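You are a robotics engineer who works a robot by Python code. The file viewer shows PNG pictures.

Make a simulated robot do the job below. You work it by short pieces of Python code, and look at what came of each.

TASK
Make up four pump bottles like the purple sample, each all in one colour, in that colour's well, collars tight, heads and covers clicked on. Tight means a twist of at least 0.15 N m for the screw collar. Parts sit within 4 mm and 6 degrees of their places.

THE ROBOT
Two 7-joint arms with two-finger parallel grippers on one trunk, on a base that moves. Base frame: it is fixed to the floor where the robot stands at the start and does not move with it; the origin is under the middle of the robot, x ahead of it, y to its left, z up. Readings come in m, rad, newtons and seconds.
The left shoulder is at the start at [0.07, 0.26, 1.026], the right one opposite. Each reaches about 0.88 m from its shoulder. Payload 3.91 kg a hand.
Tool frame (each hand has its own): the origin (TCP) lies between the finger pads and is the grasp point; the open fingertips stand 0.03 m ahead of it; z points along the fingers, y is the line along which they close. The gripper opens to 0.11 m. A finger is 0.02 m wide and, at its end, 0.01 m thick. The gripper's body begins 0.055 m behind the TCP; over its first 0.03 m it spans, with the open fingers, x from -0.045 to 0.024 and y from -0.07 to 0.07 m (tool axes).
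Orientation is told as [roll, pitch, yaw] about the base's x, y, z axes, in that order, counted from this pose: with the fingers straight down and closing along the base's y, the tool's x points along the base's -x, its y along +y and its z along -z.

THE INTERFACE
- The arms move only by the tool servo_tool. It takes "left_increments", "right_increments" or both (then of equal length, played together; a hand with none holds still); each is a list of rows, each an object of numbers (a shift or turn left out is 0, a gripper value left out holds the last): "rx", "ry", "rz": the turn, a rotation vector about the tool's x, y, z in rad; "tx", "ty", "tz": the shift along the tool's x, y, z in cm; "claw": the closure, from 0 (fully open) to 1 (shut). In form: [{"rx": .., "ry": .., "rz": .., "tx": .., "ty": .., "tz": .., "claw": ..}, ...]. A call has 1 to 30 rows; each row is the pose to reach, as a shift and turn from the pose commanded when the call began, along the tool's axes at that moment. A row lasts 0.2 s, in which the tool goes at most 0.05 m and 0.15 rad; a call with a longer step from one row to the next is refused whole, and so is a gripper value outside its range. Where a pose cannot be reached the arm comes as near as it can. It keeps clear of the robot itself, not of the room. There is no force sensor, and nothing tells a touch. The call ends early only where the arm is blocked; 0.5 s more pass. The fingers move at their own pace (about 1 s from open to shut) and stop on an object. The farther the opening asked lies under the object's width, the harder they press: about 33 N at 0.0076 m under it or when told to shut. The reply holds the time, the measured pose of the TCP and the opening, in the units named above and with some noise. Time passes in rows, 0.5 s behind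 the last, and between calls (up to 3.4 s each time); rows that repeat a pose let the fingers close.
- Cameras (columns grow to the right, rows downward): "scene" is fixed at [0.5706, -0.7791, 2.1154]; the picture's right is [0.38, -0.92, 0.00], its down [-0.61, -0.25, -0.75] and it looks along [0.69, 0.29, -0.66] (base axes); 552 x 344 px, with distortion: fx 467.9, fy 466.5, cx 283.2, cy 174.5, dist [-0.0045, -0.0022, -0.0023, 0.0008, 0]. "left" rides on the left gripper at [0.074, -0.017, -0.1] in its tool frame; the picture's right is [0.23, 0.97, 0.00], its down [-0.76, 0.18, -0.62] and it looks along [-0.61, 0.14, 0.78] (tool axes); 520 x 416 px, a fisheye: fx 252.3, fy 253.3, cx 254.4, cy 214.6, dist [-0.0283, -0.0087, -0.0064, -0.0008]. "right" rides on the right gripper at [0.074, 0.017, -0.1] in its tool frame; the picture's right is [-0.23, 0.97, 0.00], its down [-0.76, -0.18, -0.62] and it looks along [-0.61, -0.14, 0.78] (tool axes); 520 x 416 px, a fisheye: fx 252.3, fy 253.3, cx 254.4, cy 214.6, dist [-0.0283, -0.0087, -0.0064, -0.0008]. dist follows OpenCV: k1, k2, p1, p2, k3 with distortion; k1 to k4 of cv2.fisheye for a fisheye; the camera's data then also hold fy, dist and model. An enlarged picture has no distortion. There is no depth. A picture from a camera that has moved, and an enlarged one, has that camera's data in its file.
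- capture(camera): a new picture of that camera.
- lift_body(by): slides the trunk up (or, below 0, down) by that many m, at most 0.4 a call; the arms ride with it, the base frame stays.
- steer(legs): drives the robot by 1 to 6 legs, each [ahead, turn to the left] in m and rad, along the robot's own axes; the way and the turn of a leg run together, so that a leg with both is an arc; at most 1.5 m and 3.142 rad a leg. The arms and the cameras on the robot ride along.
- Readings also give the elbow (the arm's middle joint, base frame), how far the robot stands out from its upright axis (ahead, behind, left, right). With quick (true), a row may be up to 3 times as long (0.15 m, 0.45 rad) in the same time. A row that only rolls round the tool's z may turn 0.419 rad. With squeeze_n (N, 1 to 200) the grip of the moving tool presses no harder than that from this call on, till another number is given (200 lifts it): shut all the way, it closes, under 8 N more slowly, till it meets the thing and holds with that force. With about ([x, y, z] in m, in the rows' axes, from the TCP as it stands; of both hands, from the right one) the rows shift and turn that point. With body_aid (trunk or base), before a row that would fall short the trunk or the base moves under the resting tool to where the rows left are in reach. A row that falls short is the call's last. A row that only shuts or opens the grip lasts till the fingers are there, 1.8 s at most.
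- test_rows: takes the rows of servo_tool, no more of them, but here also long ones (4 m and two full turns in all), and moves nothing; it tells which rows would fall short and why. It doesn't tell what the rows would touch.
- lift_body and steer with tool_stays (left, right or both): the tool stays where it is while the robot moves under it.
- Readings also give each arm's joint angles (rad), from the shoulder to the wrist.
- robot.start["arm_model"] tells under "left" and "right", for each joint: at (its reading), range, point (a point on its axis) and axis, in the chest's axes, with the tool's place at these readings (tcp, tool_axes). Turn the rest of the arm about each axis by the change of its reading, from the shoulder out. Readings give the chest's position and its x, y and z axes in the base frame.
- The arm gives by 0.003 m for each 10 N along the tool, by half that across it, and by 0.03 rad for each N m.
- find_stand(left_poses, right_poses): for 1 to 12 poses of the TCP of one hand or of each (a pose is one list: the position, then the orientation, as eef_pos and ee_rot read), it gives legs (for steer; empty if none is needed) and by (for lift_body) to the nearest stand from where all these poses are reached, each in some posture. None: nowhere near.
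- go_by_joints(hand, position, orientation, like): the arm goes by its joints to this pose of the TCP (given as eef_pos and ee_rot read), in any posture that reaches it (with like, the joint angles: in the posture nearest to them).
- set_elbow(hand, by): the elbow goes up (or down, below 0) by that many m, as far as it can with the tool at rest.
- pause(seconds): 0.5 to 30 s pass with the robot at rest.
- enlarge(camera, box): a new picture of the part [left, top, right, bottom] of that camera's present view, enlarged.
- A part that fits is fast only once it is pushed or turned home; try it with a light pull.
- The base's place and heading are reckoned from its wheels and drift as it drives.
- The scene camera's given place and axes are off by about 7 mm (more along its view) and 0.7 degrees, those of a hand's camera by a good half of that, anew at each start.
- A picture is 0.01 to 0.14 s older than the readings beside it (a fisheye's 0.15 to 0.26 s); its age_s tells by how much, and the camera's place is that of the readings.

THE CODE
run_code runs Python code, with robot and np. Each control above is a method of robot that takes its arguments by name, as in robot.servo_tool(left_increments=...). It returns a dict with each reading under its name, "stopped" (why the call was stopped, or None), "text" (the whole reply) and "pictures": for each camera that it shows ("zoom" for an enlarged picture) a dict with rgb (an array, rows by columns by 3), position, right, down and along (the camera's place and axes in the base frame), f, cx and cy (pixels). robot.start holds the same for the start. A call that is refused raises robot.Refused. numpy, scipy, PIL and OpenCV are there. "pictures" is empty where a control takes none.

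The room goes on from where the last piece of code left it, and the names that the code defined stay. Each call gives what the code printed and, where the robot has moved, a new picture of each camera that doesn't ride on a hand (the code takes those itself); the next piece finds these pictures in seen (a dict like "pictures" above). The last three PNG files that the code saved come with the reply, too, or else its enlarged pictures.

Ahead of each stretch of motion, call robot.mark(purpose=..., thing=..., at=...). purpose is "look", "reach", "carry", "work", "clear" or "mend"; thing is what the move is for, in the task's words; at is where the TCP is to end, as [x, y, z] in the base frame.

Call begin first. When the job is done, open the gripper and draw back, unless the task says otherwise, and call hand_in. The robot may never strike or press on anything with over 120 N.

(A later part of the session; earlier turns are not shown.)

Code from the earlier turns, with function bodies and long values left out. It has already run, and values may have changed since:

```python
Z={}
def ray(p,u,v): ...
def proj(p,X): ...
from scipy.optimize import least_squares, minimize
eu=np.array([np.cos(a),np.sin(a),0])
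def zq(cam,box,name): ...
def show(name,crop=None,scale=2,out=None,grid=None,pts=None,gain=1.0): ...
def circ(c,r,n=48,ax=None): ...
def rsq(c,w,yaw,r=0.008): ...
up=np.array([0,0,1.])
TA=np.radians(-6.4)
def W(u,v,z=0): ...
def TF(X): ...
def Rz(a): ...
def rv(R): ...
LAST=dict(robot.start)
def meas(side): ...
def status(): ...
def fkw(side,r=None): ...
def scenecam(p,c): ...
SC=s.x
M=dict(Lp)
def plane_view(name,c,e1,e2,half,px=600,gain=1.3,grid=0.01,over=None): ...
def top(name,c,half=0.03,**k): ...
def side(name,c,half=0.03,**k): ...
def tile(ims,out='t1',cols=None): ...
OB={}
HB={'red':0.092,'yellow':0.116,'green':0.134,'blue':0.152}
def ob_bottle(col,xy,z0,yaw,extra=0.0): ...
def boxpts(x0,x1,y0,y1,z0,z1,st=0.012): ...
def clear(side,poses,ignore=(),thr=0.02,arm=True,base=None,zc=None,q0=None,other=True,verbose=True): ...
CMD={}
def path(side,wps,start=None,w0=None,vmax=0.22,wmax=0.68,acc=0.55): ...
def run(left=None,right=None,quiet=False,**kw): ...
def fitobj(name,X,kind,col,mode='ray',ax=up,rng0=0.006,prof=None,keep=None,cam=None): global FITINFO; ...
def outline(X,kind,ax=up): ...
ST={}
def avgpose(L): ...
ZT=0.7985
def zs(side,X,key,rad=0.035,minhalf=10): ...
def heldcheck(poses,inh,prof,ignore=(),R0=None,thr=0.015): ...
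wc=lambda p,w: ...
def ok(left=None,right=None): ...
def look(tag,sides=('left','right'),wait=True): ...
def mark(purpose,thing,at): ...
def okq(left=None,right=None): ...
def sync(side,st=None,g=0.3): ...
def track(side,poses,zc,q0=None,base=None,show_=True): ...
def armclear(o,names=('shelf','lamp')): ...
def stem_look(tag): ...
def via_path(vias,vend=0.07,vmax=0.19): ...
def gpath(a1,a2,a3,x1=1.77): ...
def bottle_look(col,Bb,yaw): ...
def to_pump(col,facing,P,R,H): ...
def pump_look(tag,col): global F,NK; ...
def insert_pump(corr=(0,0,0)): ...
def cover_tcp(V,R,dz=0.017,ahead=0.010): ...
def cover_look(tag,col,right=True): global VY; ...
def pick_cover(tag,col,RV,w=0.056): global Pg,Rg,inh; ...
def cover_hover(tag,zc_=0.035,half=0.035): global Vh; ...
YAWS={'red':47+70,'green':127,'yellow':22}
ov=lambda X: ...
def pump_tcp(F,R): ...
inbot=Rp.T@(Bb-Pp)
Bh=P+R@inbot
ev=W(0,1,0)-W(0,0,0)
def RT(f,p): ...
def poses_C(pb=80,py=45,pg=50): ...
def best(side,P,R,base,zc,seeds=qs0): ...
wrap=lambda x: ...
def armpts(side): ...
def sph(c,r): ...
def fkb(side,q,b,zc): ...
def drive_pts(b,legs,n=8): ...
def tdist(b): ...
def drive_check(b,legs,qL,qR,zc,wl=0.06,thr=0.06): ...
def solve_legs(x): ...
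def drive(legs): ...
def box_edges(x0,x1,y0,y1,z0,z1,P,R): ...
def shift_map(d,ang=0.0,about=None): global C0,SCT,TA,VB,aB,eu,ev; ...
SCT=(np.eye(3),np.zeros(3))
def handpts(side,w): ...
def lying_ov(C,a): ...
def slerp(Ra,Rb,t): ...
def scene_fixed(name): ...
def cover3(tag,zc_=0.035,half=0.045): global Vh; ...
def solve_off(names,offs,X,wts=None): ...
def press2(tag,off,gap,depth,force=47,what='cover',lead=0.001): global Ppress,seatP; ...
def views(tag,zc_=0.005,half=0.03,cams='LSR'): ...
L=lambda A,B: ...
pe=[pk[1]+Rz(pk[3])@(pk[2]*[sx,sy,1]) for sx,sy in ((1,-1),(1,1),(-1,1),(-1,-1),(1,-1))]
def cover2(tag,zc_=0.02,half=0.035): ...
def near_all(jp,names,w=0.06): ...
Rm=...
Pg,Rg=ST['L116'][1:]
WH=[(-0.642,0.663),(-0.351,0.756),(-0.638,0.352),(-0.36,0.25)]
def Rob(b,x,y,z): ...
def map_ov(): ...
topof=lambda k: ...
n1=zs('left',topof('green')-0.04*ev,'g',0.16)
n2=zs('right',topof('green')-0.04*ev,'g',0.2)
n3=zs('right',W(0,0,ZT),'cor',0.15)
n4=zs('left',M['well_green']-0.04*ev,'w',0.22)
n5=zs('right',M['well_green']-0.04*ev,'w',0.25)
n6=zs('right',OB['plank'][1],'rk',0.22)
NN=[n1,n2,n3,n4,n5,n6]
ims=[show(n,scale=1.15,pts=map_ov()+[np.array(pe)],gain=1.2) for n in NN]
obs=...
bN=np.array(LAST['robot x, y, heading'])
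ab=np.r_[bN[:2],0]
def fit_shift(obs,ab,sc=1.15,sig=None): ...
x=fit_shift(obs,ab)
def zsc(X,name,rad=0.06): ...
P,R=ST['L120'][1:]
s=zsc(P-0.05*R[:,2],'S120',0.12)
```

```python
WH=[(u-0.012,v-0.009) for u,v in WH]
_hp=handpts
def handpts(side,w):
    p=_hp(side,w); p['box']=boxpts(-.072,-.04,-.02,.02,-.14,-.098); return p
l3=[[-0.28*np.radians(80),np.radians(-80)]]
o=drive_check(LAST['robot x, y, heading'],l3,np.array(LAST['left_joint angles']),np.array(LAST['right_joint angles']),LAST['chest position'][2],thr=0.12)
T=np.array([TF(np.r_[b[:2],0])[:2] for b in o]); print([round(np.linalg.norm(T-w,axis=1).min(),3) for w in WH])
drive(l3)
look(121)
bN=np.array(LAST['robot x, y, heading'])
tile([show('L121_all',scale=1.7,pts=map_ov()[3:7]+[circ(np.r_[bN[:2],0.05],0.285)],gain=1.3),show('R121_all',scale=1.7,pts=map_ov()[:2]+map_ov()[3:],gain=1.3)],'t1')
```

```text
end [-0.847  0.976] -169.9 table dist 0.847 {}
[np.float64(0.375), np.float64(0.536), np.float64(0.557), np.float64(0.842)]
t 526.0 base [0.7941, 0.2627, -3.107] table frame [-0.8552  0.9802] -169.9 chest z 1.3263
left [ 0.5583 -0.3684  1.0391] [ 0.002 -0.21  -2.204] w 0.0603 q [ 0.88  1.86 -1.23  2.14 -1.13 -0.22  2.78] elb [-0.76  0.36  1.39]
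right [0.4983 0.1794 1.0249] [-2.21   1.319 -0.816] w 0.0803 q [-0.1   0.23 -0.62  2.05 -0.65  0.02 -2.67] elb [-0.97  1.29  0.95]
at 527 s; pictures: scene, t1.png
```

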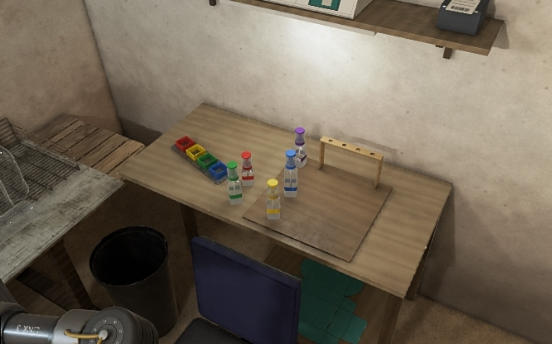

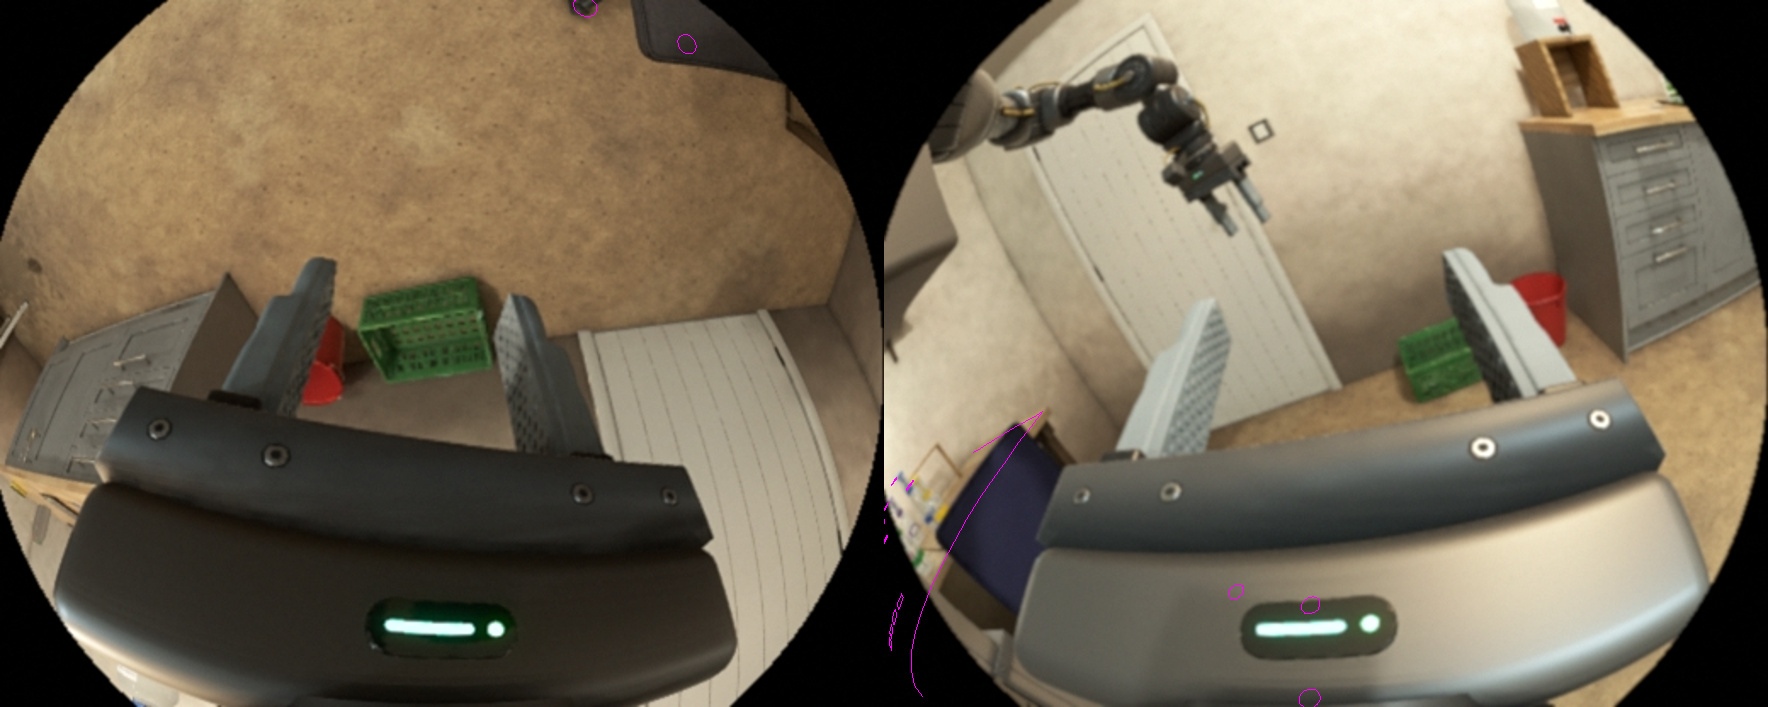

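```python
ZW=0.8045
print({k:np.round(TF(M['b_'+k]),3) for k in HB},{k:np.round(TF(M['well_'+k]),3) for k in HB},{k:round(YAWS[k]-np.degrees(TA),1) for k in YAWS})
sdA=[np.array([1.7,1.6,-1.9,1.0,-1.0,0,2.2])]
for u0,hd in [(-0.61,-90),(-0.61,-80),(-0.61,-100)]:
    b_=np.r_[W(u0,1.005,0)[:2],np.radians(hd)+TA]; sh=TF(Rob(b_,0.07,0.26,0))
    for zc_ in (1.22,1.30):
        s=''
        for k in ('green','red','yellow','blue'):
            for nm,X,dz in (('pick',M['b_'+k],0),('well',np.r_[M['well_'+k][:2],ZW],0),('over',np.r_[M['well_'+k][:2],ZW],0.06)):
                d=TF(X)-sh; f=np.degrees(np.arctan2(d[1],d[0]))-10; R_=RT(f,25); q,m,pts=best('left',cover_tcp(X+[0,0,HB[k]+0.058+dz],R_),R_,b_,zc_,sdA); s+='%s %.2f/%.1f '%(k[0]+nm[0],m,q[6])
        print(u0,hd,zc_,s)
```

```text
{'red': array([0.232, 0.745, 0.798]), 'yellow': array([0.112, 0.555, 0.807]), 'green': array([0.113, 0.736, 0.798]), 'blue': array([0.25 , 0.556, 0.807])} {'red': array([0.299, 1.129, 0.827]), 'yellow': array([0.273, 1.047, 0.827]), 'green': array([0.247, 0.966, 0.827]), 'blue': array([0.22 , 0.884, 0.827])} {'red': np.float64(123.4), 'green': np.float64(133.4), 'yellow': np.float64(28.4), 'blue': np.float64(115.4)}
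-0.61 -90 1.22 gp 0.53/2.7 gw 0.44/3.2 go 0.26/2.5 rp 0.68/2.5 rw 0.37/2.5 ro 0.37/2.8 yp 0.29/2.2 yw 0.58/3.4 yo 0.49/3.4 bp 0.34/1.9 bw 0.37/2.5 bo 0.31/2.5 
-0.61 -90 1.3 gp 0.60/2.6 gw 0.59/3.1 go 0.47/3.2 rp 0.82/2.5 rw 0.34/2.1 ro 0.37/2.4 yp 0.54/2.2 yw 0.43/2.6 yo 0.61/3.4 bp 0.53/1.9 bw 0.49/2.7 bo 0.39/2.6 
-0.61 -80 1.22 gp 0.58/2.6 gw 0.50/2.5 go 0.43/2.5 rp 0.74/2.4 rw 0.61/3.2 ro 0.51/3.3 yp 0.41/2.2 yw 0.48/2.6 yo 0.41/2.5 bp 0.36/1.9 bw 0.53/2.6 bo 0.45/2.6 
-0.61 -80 1.3 gp 0.65/2.6 gw 0.62/2.6 go 0.53/2.5 rp 0.66/2.2 rw 0.78/3.2 ro 0.64/3.2 yp 0.56/2.2 yw 0.64/2.8 yo 0.52/2.6 bp 0.36/2.0 bw 0.66/2.5 bo 0.56/2.6 
-0.61 -100 1.22 gp 0.36/2.7 gw 0.37/3.1 go 0.35/3.2 rp 0.52/2.7 rw 0.21/0.4 ro 0.19/2.5 yp 0.65/2.5 yw 0.26/2.7 yo 0.25/2.9 bp 0.68/2.4 bw 0.45/3.3 bo 0.14/2.5 
-0.61 -100 1.3 gp 0.51/2.8 gw 0.36/2.7 go 0.37/3.0 rp 0.70/2.9 rw 0.21/2.0 ro 0.20/2.3 yp 0.80/2.5 yw 0.24/2.5 yo 0.25/2.7 bp 0.76/2.3 bw 0.59/3.2 bo 0.48/3.3
at 527 s; pictures: none, as the robot has not moved
```

```python
l4=[[-0.228,np.radians(-6)],[0,np.radians(90)]]
o=drive_check(LAST['robot x, y, heading'],l4,np.array(LAST['left_joint angles']),np.array(LAST['right_joint angles']),LAST['chest position'][2],thr=0.12)
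T=np.array([TF(np.r_[b[:2],0])[:2] for b in o]); print([round(np.linalg.norm(T-w,axis=1).min(),3) for w in WH])
drive(l4[:1])
```

```text
end [-0.629  1.008] -85.9 table dist 0.629 {('right', 'elbow', 'benchstuff'): (0.093, 8), ('left', 'finger', 'chair'): (0.116, 14), ('left', 'finger', 'n_green'): (0.088, 16)}
[np.float64(0.351), np.float64(0.373), np.float64(0.661), np.float64(0.809)]
t 528.9 base [1.0264, 0.2537, 3.055] table frame [-0.6239  1.004 ] 183.1 chest z 1.3273
left [ 0.7153 -0.3426  1.038 ] [ 0.003 -0.21  -2.321] w 0.0603 q [ 0.88  1.86 -1.23  2.14 -1.13 -0.22  2.78] elb [-0.6   0.38  1.39]
right [0.7193 0.207  1.0225] [-2.206  1.319 -0.93 ] w 0.0803 q [-0.1   0.23 -0.62  2.05 -0.65  0.02 -2.67] elb [-0.7   1.33  0.95]
at 529 s; pictures: scene
```

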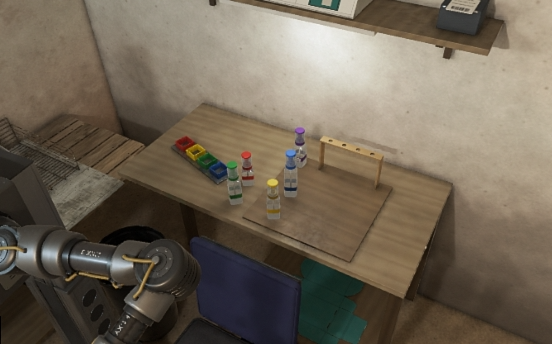

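```python
drive([[0,np.radians(92)]])
look(122)
tile([show('L122_all',scale=1.7,pts=map_ov()[:2]+map_ov()[7:],gain=1.2),show('R122_all',scale=1.7,pts=map_ov()[:2]+map_ov()[7:],gain=1.2)],'t1')
```

```text
t 533.1 base [1.0256, 0.2539, -1.589] table frame [-0.6247  1.0041] -83.0 chest z 1.3268
left [ 1.6442 -0.014   1.0384] [ 0.001 -0.209 -0.679] w 0.0603 q [ 0.88  1.86 -1.23  2.15 -1.13 -0.22  2.78] elb [0.   1.07 1.39]
right [ 1.0943 -0.0468  1.0223] [-2.21   1.32   0.707] w 0.0803 q [-0.1   0.23 -0.62  2.05 -0.65  0.02 -2.67] elb [-0.94  0.91  0.96]
at 534 s; pictures: scene, t1.png
```

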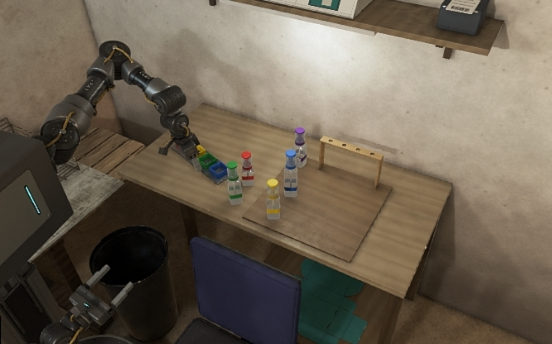

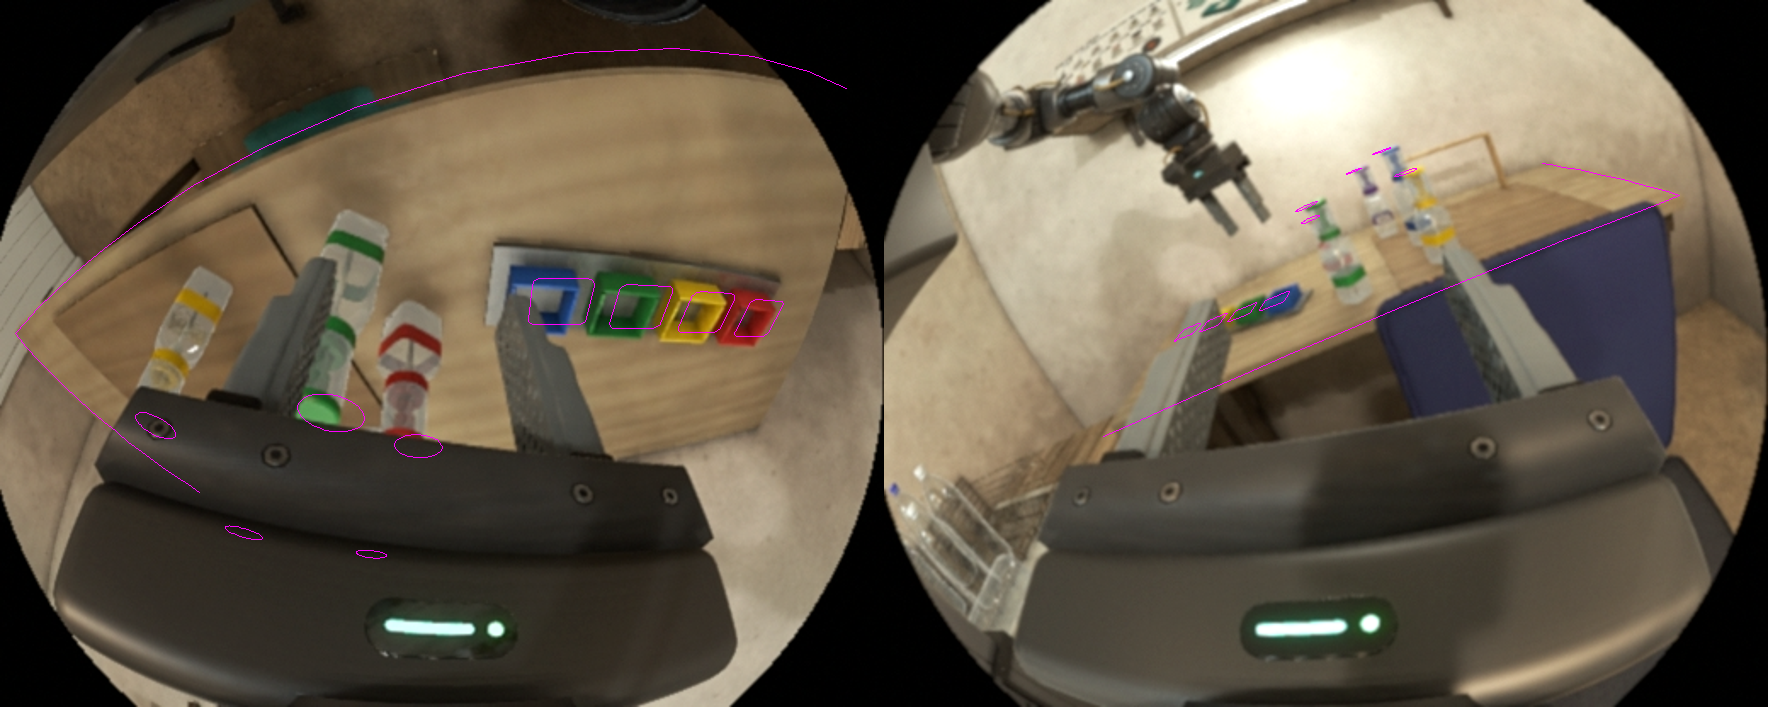

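```python
n1=zs('right',topof('green'),'g',0.08); n2=zs('right',topof('yellow'),'y',0.09); n3=zs('right',M['s_purple'],'p',0.1)
ims=[show(n,scale=1.15,gain=1.2) for n in (n1,n2,n3)]
WN={k:zs('left',M['well_'+k]-0.012*ev,'w'+k,0.06) for k in ('blue','green','yellow','red')}
tile([i.crop((0,0,598,598)) for i in ims],'t0')
tile([top(WN[k],np.r_[(M['well_'+k]-0.012*ev)[:2],0.83],0.05,grid=0.01) for k in ('blue','green','yellow','red')],'t1',cols=2)
print(TF(Z[WN['blue']]['position']))
```

```text
[-0.0626  0.862   1.1219]
at 534 s; pictures: t0.png, t1.png
```

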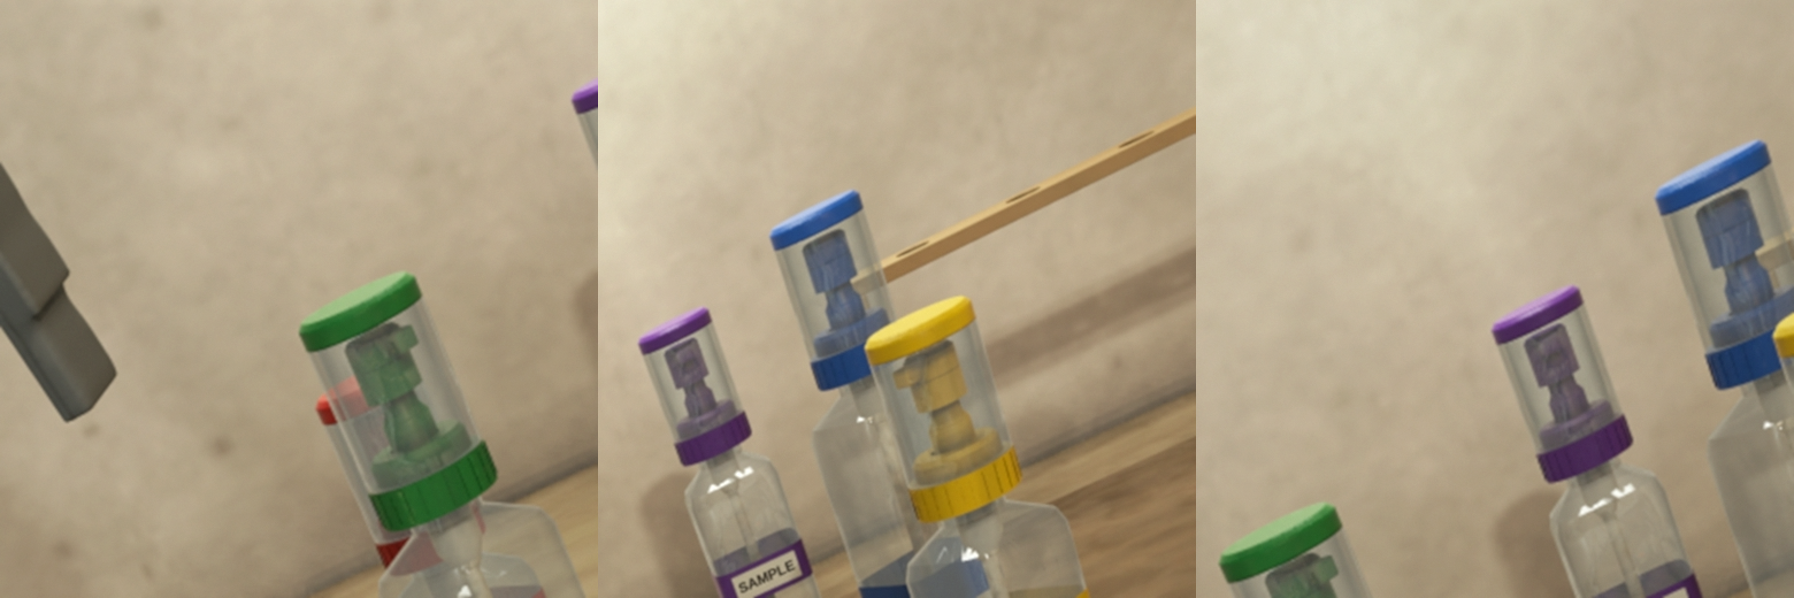

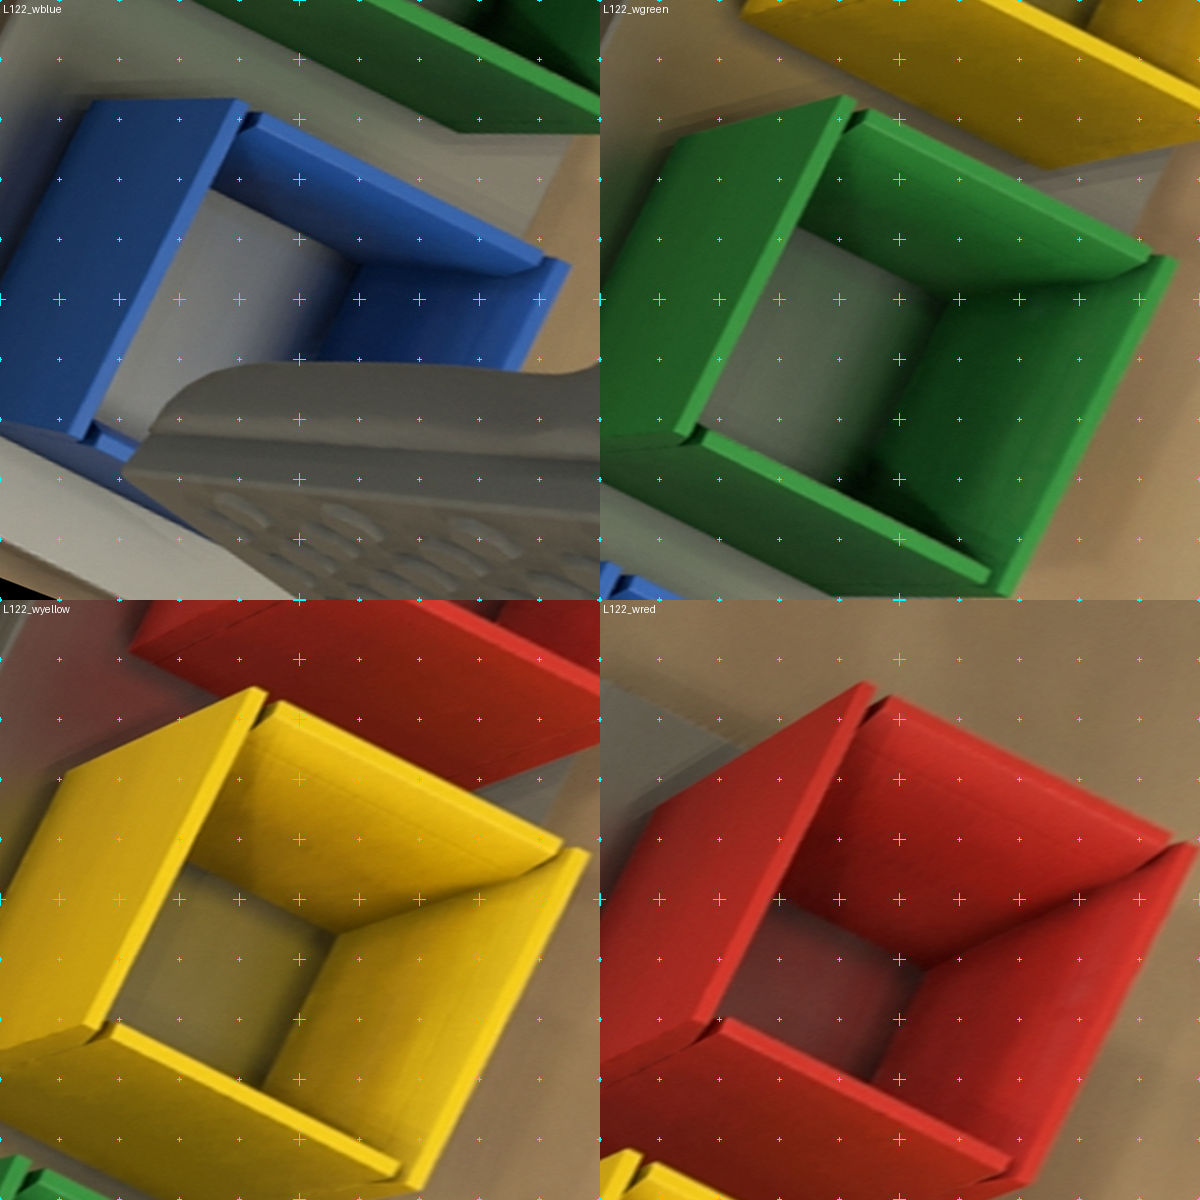

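```python
offs={'blue':(3.25,-8.4),'green':(4.4,-7.7),'yellow':(6.1,-6.4),'red':(7.75,-5.5)}
WC={k:np.r_[(M['well_'+k]-0.012*ev)[:2]+np.array(offs[k])/1000,0.83] for k in offs}; WY=np.radians(63.45)
camL=Z[WN['blue']]['position']
def at_z(X,z): return camL+(X-camL)*(z-camL[2])/(X[2]-camL[2])
def sq(c,s,yaw): return np.array([c+Rz(yaw)@[a*s/2,b*s/2,0] for a,b in ((1,1),(-1,1),(-1,-1),(1,-1),(1,1))])
ims=[]
for k in ('blue','green'):
    b=zs('right',WC[k],'w'+k,0.06)
    ims.append(side(b,WC[k]-[0,0,0.012],0.05,grid=0.005,over=[sq(at_z(WC[k],z),0.0625*(camL[2]-z)/(camL[2]-0.83),WY) for z in (0.83,)]))
b=zs('right',WC['red'],'wred',0.06); ims.append(side(b,WC['red']-[0,0,0.012],0.05,grid=0.005,over=[sq(WC['red'],0.0625,WY)]))
tile(ims,'t1')
obs=[(n1,(358,299),topof('green')),(n2,(916-598,318),topof('yellow')),(n2,(813-598,210),topof('blue')),(n2,(672-598,322),M['s_purple'])]
bN=np.array(LAST['robot x, y, heading']); ab=np.r_[bN[:2],0]
for k in WC:
    uv=proj(Z[WN[k]],WC[k]); obs.append((WN[k],(uv+0.5)*1.15-0.5,M['well_'+k]+[0,0,0.003]))
x=fit_shift(obs,ab)
```

```text
shift u,v [ 0.0058 -0.0093] deg -0.58 res [2.  2.2 2.6 0.2 2.  0.9 0.8 1.7]
sd [0.0026 0.0089 0.0098]
at 534 s; pictures: t1.png
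```

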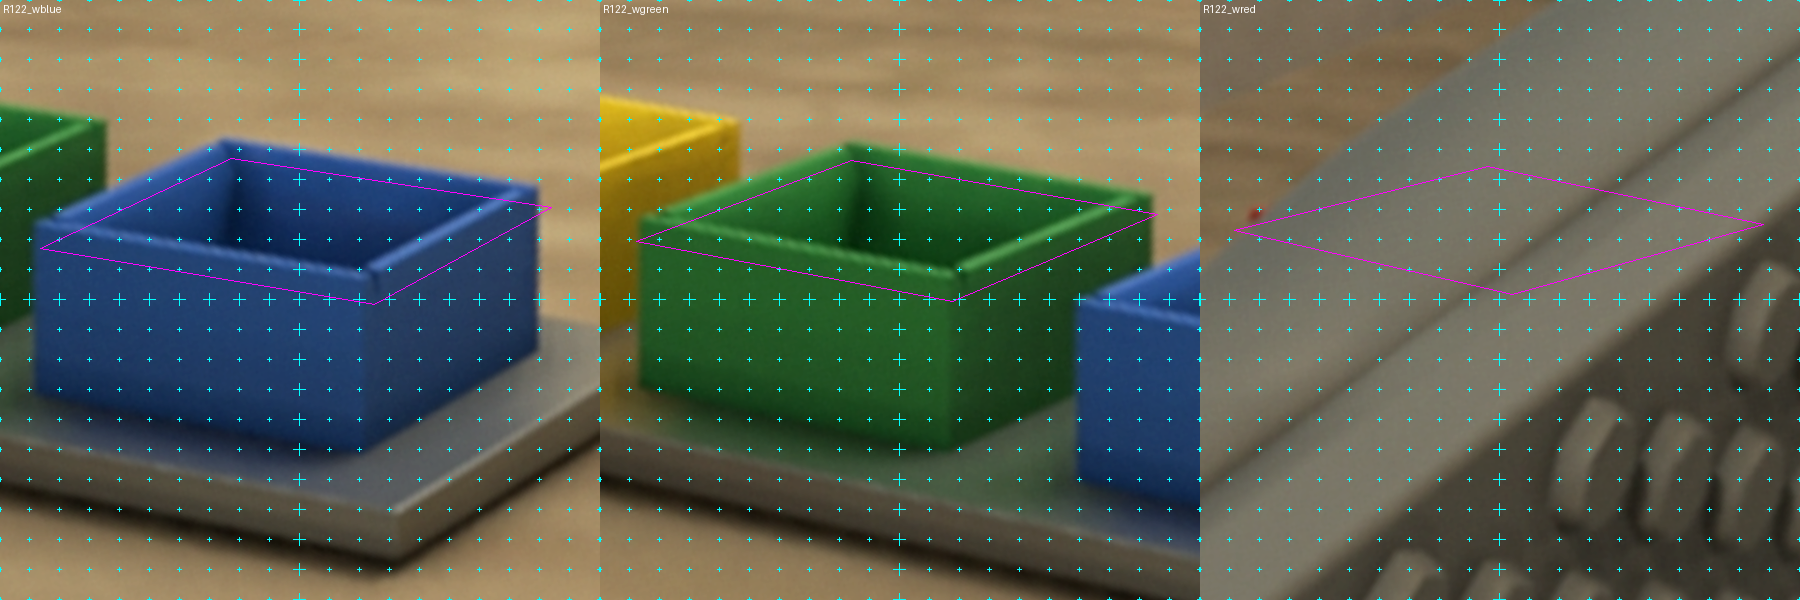

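```python
shift_map(x[:2],x[2],ab)
WC={k:at_z(WC[k],0.836) for k in WC}; ZW=0.8075
for k in WC: M['well_'+k]=WC[k].copy()
OB['wells']=('box',np.r_[np.mean([WC[k] for k in WC],0)[:2],0.817],np.array([0.175,0.045,0.019]),WY)
def band_ov(B,yaw): return [rsq(B+[0,0,z],0.0503,np.radians(yaw)) for z in (0.036,0.056)]
ims=[]
for k in ('red','green','yellow'):
    B=M['b_'+k]; a=zs('left',B+[0,0,0.05],'b'+k,0.07); ims.append(top(a,B+[0,0,0.046],0.055,grid=0.01,over=band_ov(B,YAWS[k])))
for k in ('red','yellow','blue'):
    B=M['b_'+k]; s=zsc(B+[0,0,0.04],'S122'+k,0.06); ims.append(top(s,B+[0,0,0.046],0.055,grid=0.01,over=band_ov(B,YAWS[k])))
tile(ims,'t1',cols=3); print(YAWS,np.degrees(TA))
```

```text
{'red': np.float64(114.73770931464225), 'green': np.float64(124.73770931464225), 'yellow': np.float64(19.73770931464224), 'blue': np.float64(106.73770931464225)} -8.662290685357759
at 534 s; pictures: t1.png
```

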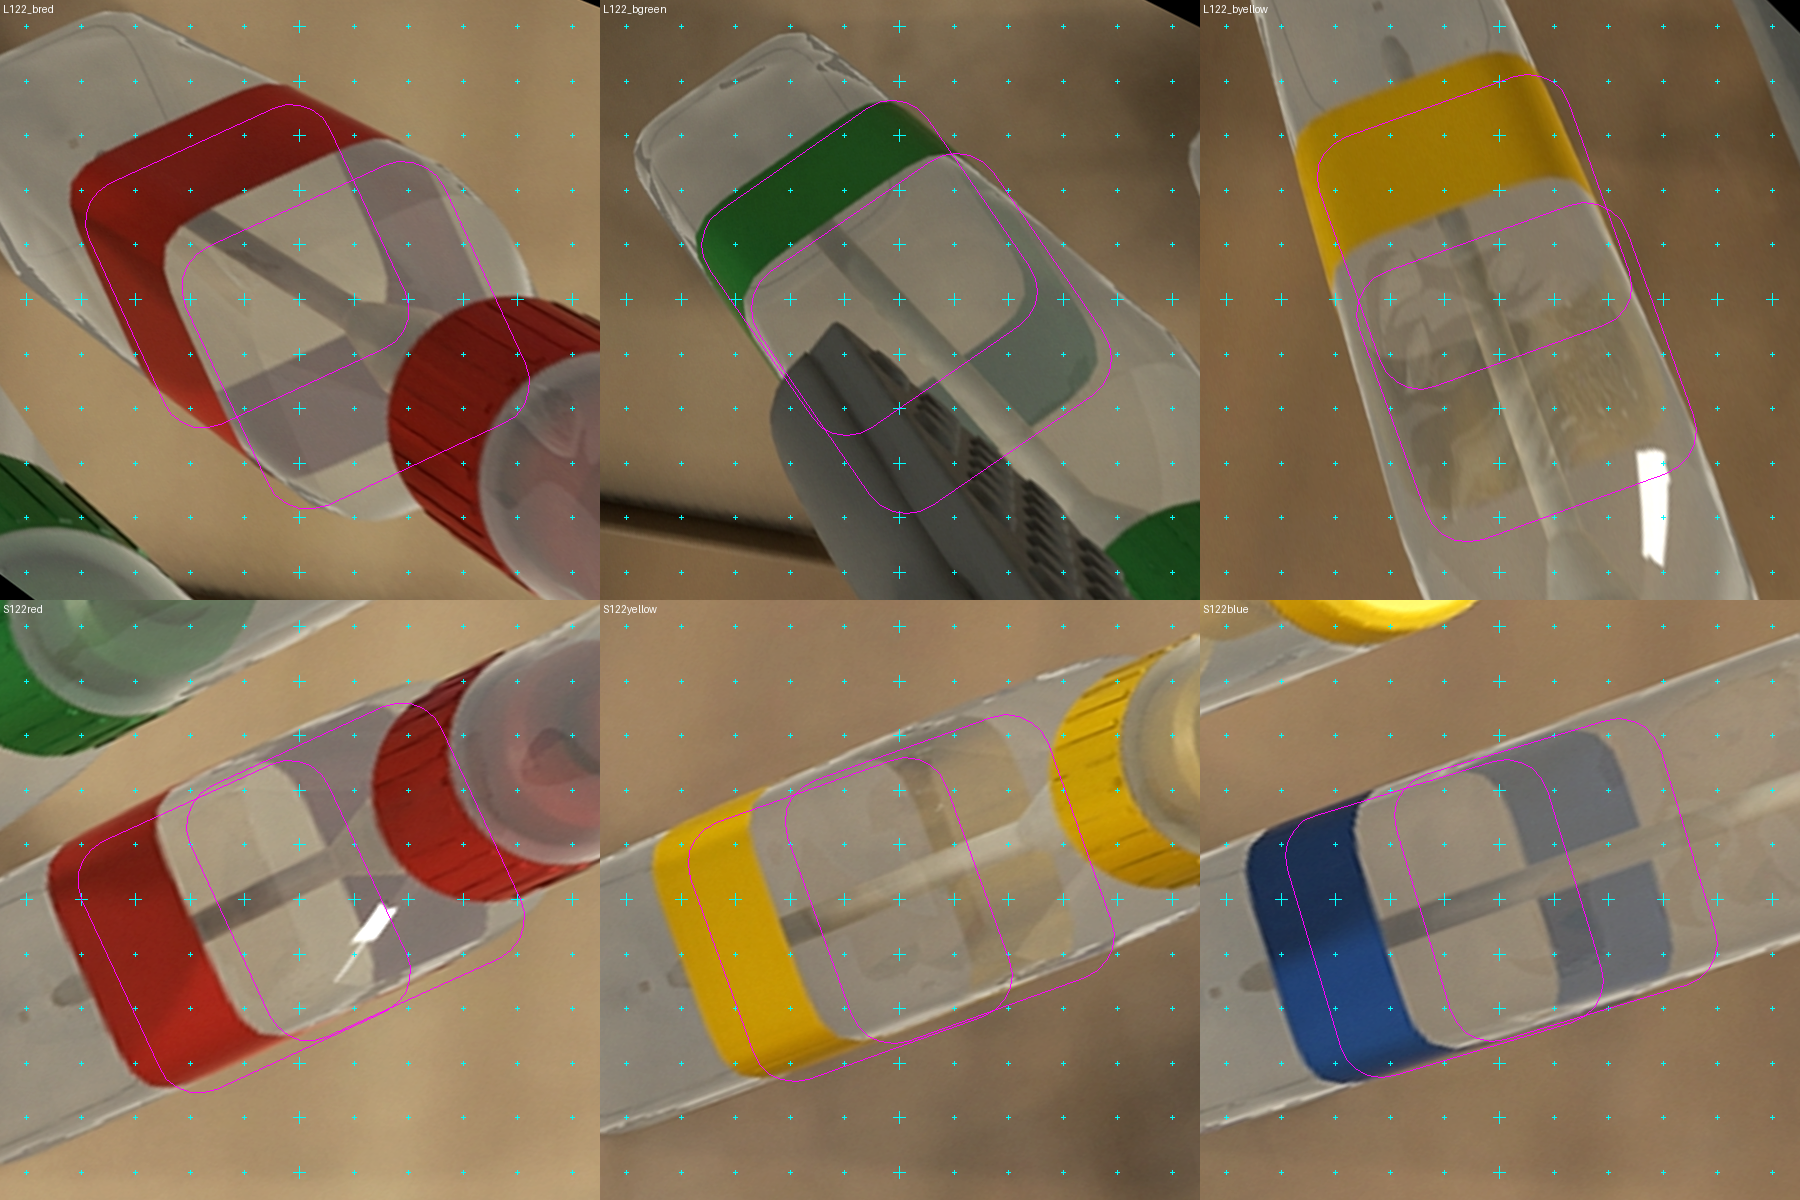

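```python
M['b_red']=M['b_red']+[-0.003,0.003,0]; M['b_yellow']=M['b_yellow']+[-0.004,0.003,0]; M['b_green']=M['b_green']+[-0.002,0,0]; M['b_blue']=M['b_blue']+[-0.004,0.001,0]
for k in HB: ob_bottle(k,M['b_'+k][:2],M['b_'+k][2],np.radians(YAWS[k]),0.058)
zc=LAST['chest position'][2]
COL='red'; VY=topof('red'); RV=RT(-47,22); G=cover_tcp(VY,RV); pre=G+[0,0,0.04]-0.012*RV[:,2]
sync('left'); P,R=CMD['left']
pl=path('left',[dict(P=W(0.15,0.80,1.045),R=RT(-42,18),w=0.062,b=0.05),dict(P=pre+[0,0,0.025]-0.01*RV[:,2],R=RV,b=0.02),dict(P=pre,v=0.1)])
clear('left',pl+[(G,RV,0.056)],thr=0.035); o=track('left',pl+[(G,RV,0.056)],zc); print(okq(pl+[(G,RV,0.056)]))
dy=(np.degrees(WY)-YAWS['red'])%90; print(dy)
RW=Rz(np.radians(dy))@RV; GW=cover_tcp(np.r_[WC['red'][:2],ZW+HB['red']+0.058],RW)
o=track('left',[(G+t*(GW-G)+[0,0,0.055],slerp(RV,RW,t),0.04) for t in np.linspace(0,1,10)]+[(GW,RW,0.04)],zc,q0=o[-1][1]); armclear(o)
```

```text
left n 9 margin (np.float64(0.4), 0) j7 [2.76 1.82 2.76 1.82] near: {'finger-n_red': (0.008, 8), 'body-n_green': (0.024, 8), 'finger-n_green': (0.025, 3)}
zc 1.3268 min margin 0.41 at 0 [ 0.72  1.89 -1.14  2.1  -1.03 -0.19  2.73] end [ 0.47  1.47 -0.91  1.09 -0.77  0.03  1.82] j7 range [1.82 2.73]
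OK
38.712290685357765
zc 1.3268 min margin 0.38 at 10 [ 0.16  1.64 -2.18  0.92  0.56  0.26  3.18] end [ 0.16  1.64 -2.18  0.92  0.56  0.26  3.18] j7 range [1.84 3.18]
{'shelf': np.float64(0.24), 'lamp': np.float64(0.231)}
at 534 s; pictures: scene
```

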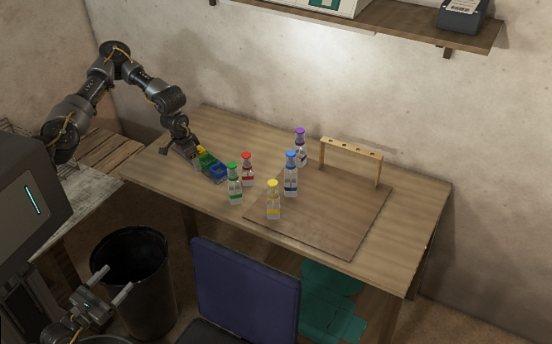

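```python
RV=RT(-57,22); G=cover_tcp(VY,RV); pre=G+[0,0,0.04]-0.012*RV[:,2]
pl=path('left',[dict(P=W(0.15,0.815,1.05),R=RT(-48,18),w=0.062,b=0.05),dict(P=pre+[0,0,0.025]-0.01*RV[:,2],R=RV,b=0.02),dict(P=pre,v=0.1)])
clear('left',pl+[(G,RV,0.056)],thr=0.035); ok(pl+[(G,RV,0.056)])
mark('reach','the red bottle',G)
run(left=pl)
def bottle_top_look(tag,col):
    global VY
    look(tag); a=zs('left',VY-[0,0,0.01],'v_'+col,0.04); X,e,q=fitobj(a,VY,'v',col,'z'); print(np.round(X-VY,4),e,q,FITINFO['scale']); VY=X
    B=np.r_[X[:2],M['b_'+col][2]]; c=zs('left',B+[0,0,0.05],'b'+col,0.07); b=zs('right',X-[0,0,0.02],'v',0.05)
    ims=[side(a,X-[0,0,0.02],0.04,grid=0.005,over=outline(X,'v')),top(c,B+[0,0,0.046],0.055,grid=0.01,over=band_ov(B,YAWS[col]))]
    if b: ims.append(side(b,X-[0,0,0.02],0.04,grid=0.005,over=outline(X,'v')))
    tile(ims,'t1')
bottle_top_look(123,'red')
```

```text
left n 9 margin (np.float64(0.07), 8) j7 [2.74 1.84 2.74 2.16] near: {'finger-n_red': (0.008, 8), 'body-n_green': (0.03, 8), 'finger-n_green': (0.033, 4)}
left t 536.3 P [ 1.8292 -0.1284  0.9938] err mm [-2.4  2.4  0.9] fk [-1.3  2.9 -0.2] rot mrad [ 1. -0.  3.] w 0.0612 q [ 0.79  1.58 -1.19  1.18 -0.82  0.11  1.7 ] zc 1.3268
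[-0.0016 -0.0003  0.    ] 0.1 0.98 0.9951976286704974
at 537 s; pictures: scene, t1.png
```

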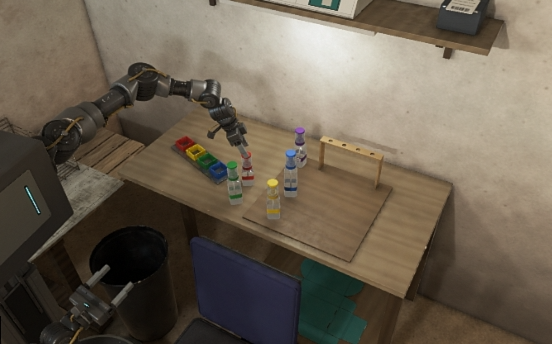

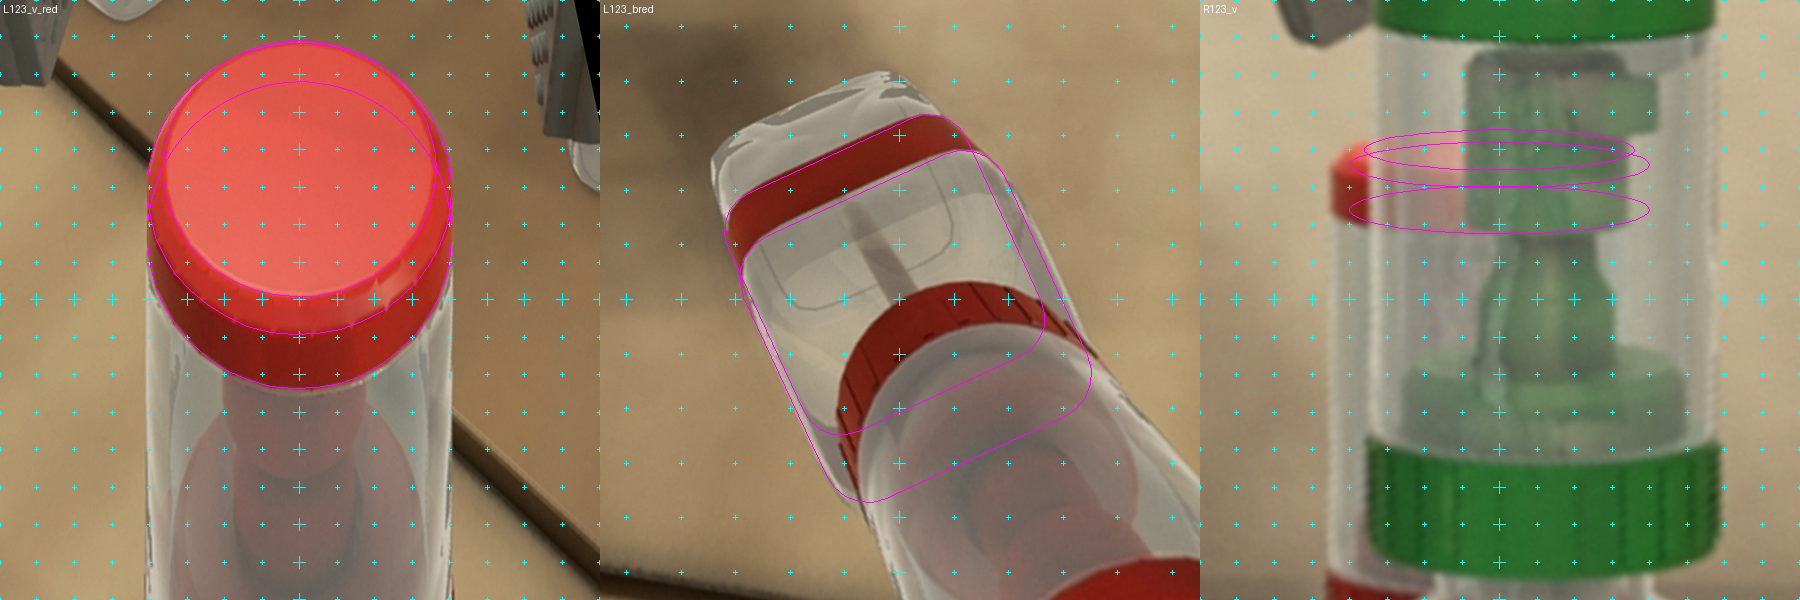

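```python
def grip_bottle(tag,col,RV):
    global inbot,Pg,Rg,Rm
    sync('left'); G=cover_tcp(VY,RV,dz=0.02)
    pl=path('left',[dict(P=G+[0,0,0.022]-0.005*RV[:,2],R=RV,b=0.012),dict(P=G,w=0.054,v=0.07)],vmax=0.12); ok(pl)
    run(left=pl+[pl[-1]]+[(G,RV,0.0)],squeeze_n=200)
    assert 0.036<LAST['left_width']<0.042
    look(tag,wait=False); Pg,Rm=ST['L%s'%tag][1:]; B=np.r_[VY[:2],M['b_'+col][2]]; inbot=Rm.T@(B-Pg); print('inbot',inbot); inbot[1]=0
    OB.pop('b_'+col,None); OB.pop('n_'+col,None); sync('left'); Rg=CMD['left'][1]
def carry_check(pl,col):
    clear('left',wc(pl,0.04),thr=0.03); heldcheck(pl,inbot,[(0,0.035),(0.05,0.035),(HB[col]-0.03,0.035),(HB[col]+0.05,0.02)],R0=Rm,ignore=('table',),thr=0.035); print(len(pl),okq(pl))
grip_bottle(124,'red',RV)
B0=Pg+Rm@inbot; dy=(np.degrees(WY)-YAWS['red'])%90; hvB=WC['red']+[0,0,0.010]
pl=via_path([(B0+[0,0,0.06],0,0.035),(np.r_[(0.45*B0+0.55*hvB)[:2],0.868],dy*0.55,0.1),(hvB+[0,0,0.018],dy,0.015),(hvB,dy,0)],vend=0.05)
carry_check(pl,'red'); print(okq(pl+[(pl[-1][0]-[0,0,0.04],pl[-1][1],0.0)]))
```

```text
left t 539.9 P [ 1.8345 -0.1342  0.9368] err mm [ 2.6  1.  -2. ] fk [ 2.3  0.4 -2.8] rot mrad [8. 0. 4.] w 0.0392 q [ 0.72  1.48 -1.23  1.05 -0.7   0.15  1.68] zc 1.3268
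inbot [ 0.0484 -0.0027  0.1296]
left n 15 margin (np.float64(0.58), 14) j7 [1.7  1.69 3.27 3.27] near: {}
held near: {'wells': (0.01, 14)}
15 OK
OK
at 540 s; pictures: scene
```

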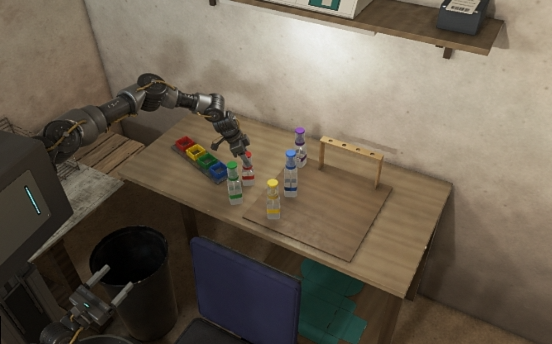

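```python
mark('carry','the red bottle into the red well',pl[-1][0]-[0,0,0.038])
run(left=pl)
def well_look(tag,col):
    global Bh,yh
    look(tag); P,R=ST['L%s'%tag][1:]; Bh=P+R@inbot; yh=YAWS[col]+np.degrees(rv(R@Rm.T)[2]); C=WC[col]; axb=R@Rm.T@up
    print('foot-well mm',np.round(1000*(Bh-C),1),'yaw diff',round((yh-np.degrees(WY)+45)%90-45,2),'tilt',np.round(1000*axb[:2],1))
    a=zs('left',C+[0,0,0.02],'w',0.075); s=zsc(C+[0,0,0.02],'S%s_w'%tag,0.075); b=zs('right',C+[0,0,0.02],'w',0.075)
    ovw=[sq(C,0.0611,WY)]+[rsq(Bh+z*axb,0.0503,np.radians(yh)) for z in (0.0,0.036,0.056)]
    e1=np.array([np.cos(WY-np.pi/2),np.sin(WY-np.pi/2),0]); e2=np.array([np.cos(WY),np.sin(WY),0])
    ims=[plane_view(a,C,e1,e2,0.05,grid=0.005,over=ovw),side(s,C+[0,0,0.015],0.055,grid=0.005,over=ovw)]
    if b: ims.append(side(b,C+[0,0,0.015],0.055,grid=0.005,over=ovw))
    tile(ims,'t1')
well_look(125,'red')
```

```text
left t 543.4 P [1.9522 0.2276 0.9839] err mm [-0.5  0.1 -0.4] fk [-0.9  0.9  0.5] rot mrad [-1. -3. -1.] w 0.0392 q [ 1.11  1.93 -2.26  1.03 -0.2   0.42  2.26] zc 1.3265
foot-well mm [-0.   0.2 10.5] yaw diff -0.21 tilt [-4.1  4. ]
at 544 s; pictures: scene, t1.png
```

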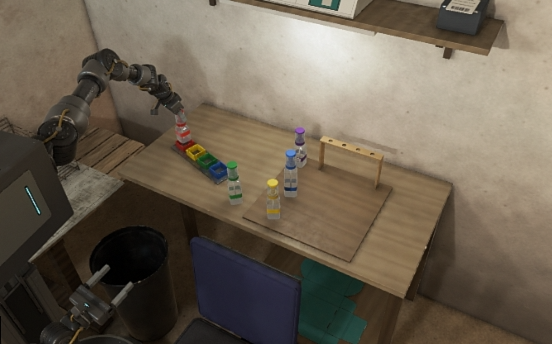

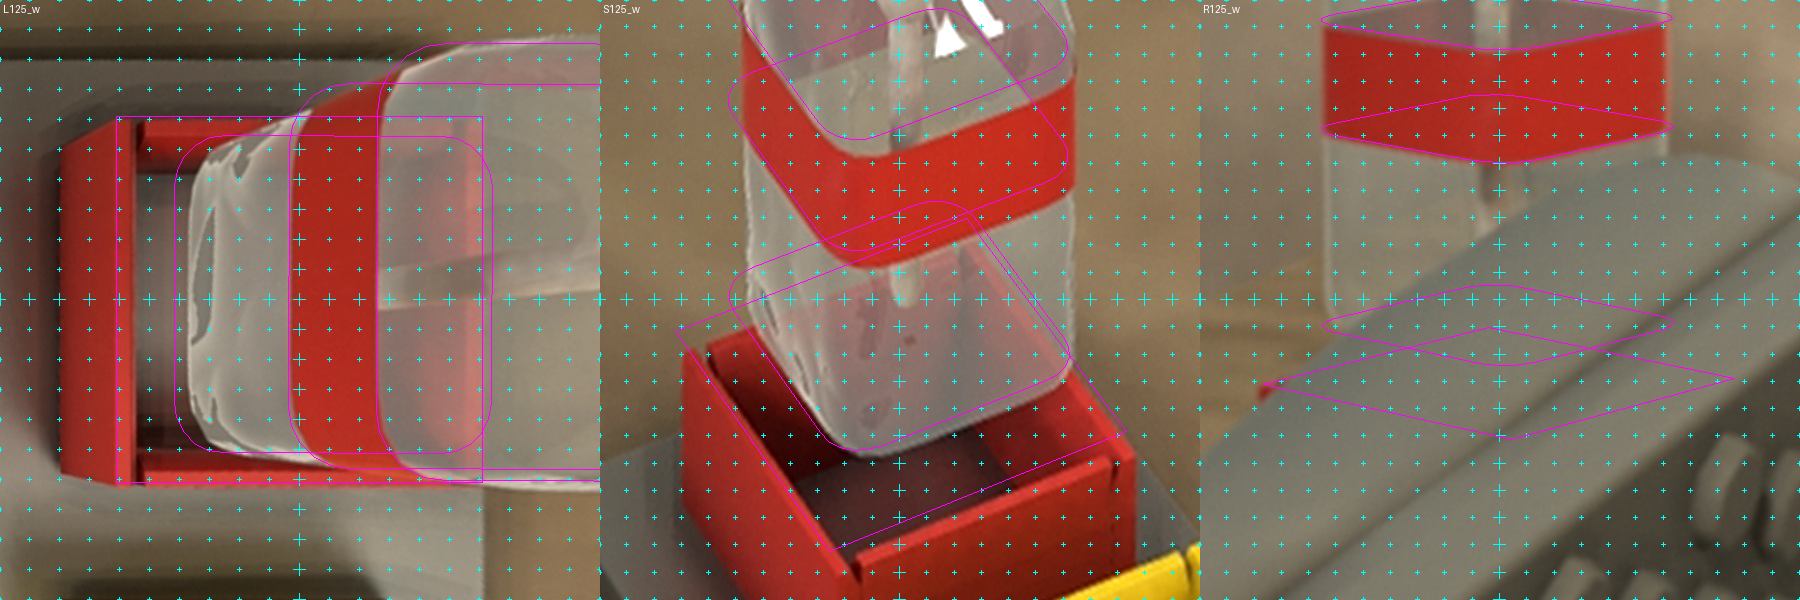

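```python
def lower_in(col,corr=(0,0),dyaw=0.0,zf=0.8068):
    sync('left'); P,R=CMD['left']; R2=Rz(np.radians(dyaw))@R; d=np.r_[(WC[col]-Bh)[:2]+np.array(corr),0]; P1=P+d+(R-R2)@inbot
    pl=path('left',[dict(P=P1-[0,0,0.004],R=R2,v=0.025,b=0.002),dict(P=P1-[0,0,0.016],v=0.03,b=0.0),dict(P=P1-[0,0,Bh[2]-zf],v=0.04)]); ok(pl)
    run(left=pl)
    P2,R2=avgpose([meas('left'),fkw('left')]); e=P2+R2@inbot-np.r_[WC[col][:2],zf]; print('foot from its place',np.round(1000*e,1)); return e
e=lower_in('red')
well_look(126,'red')
```

```text
left t 545.7 P [1.9502 0.2266 0.9471] err mm [-2.2 -1.1  2. ] fk [-0.1 -0.8  0.1] rot mrad [ 5. -0. -1.] w 0.0392 q [ 1.33  1.87 -2.51  0.94 -0.15  0.41  2.29] zc 1.3249
foot from its place [-1.3 -0.2  1. ]
foot-well mm [ -0.7  -1.  -27.9] yaw diff -0.15 tilt [-3.5  0.3]
at 546 s; pictures: scene, t1.png
```

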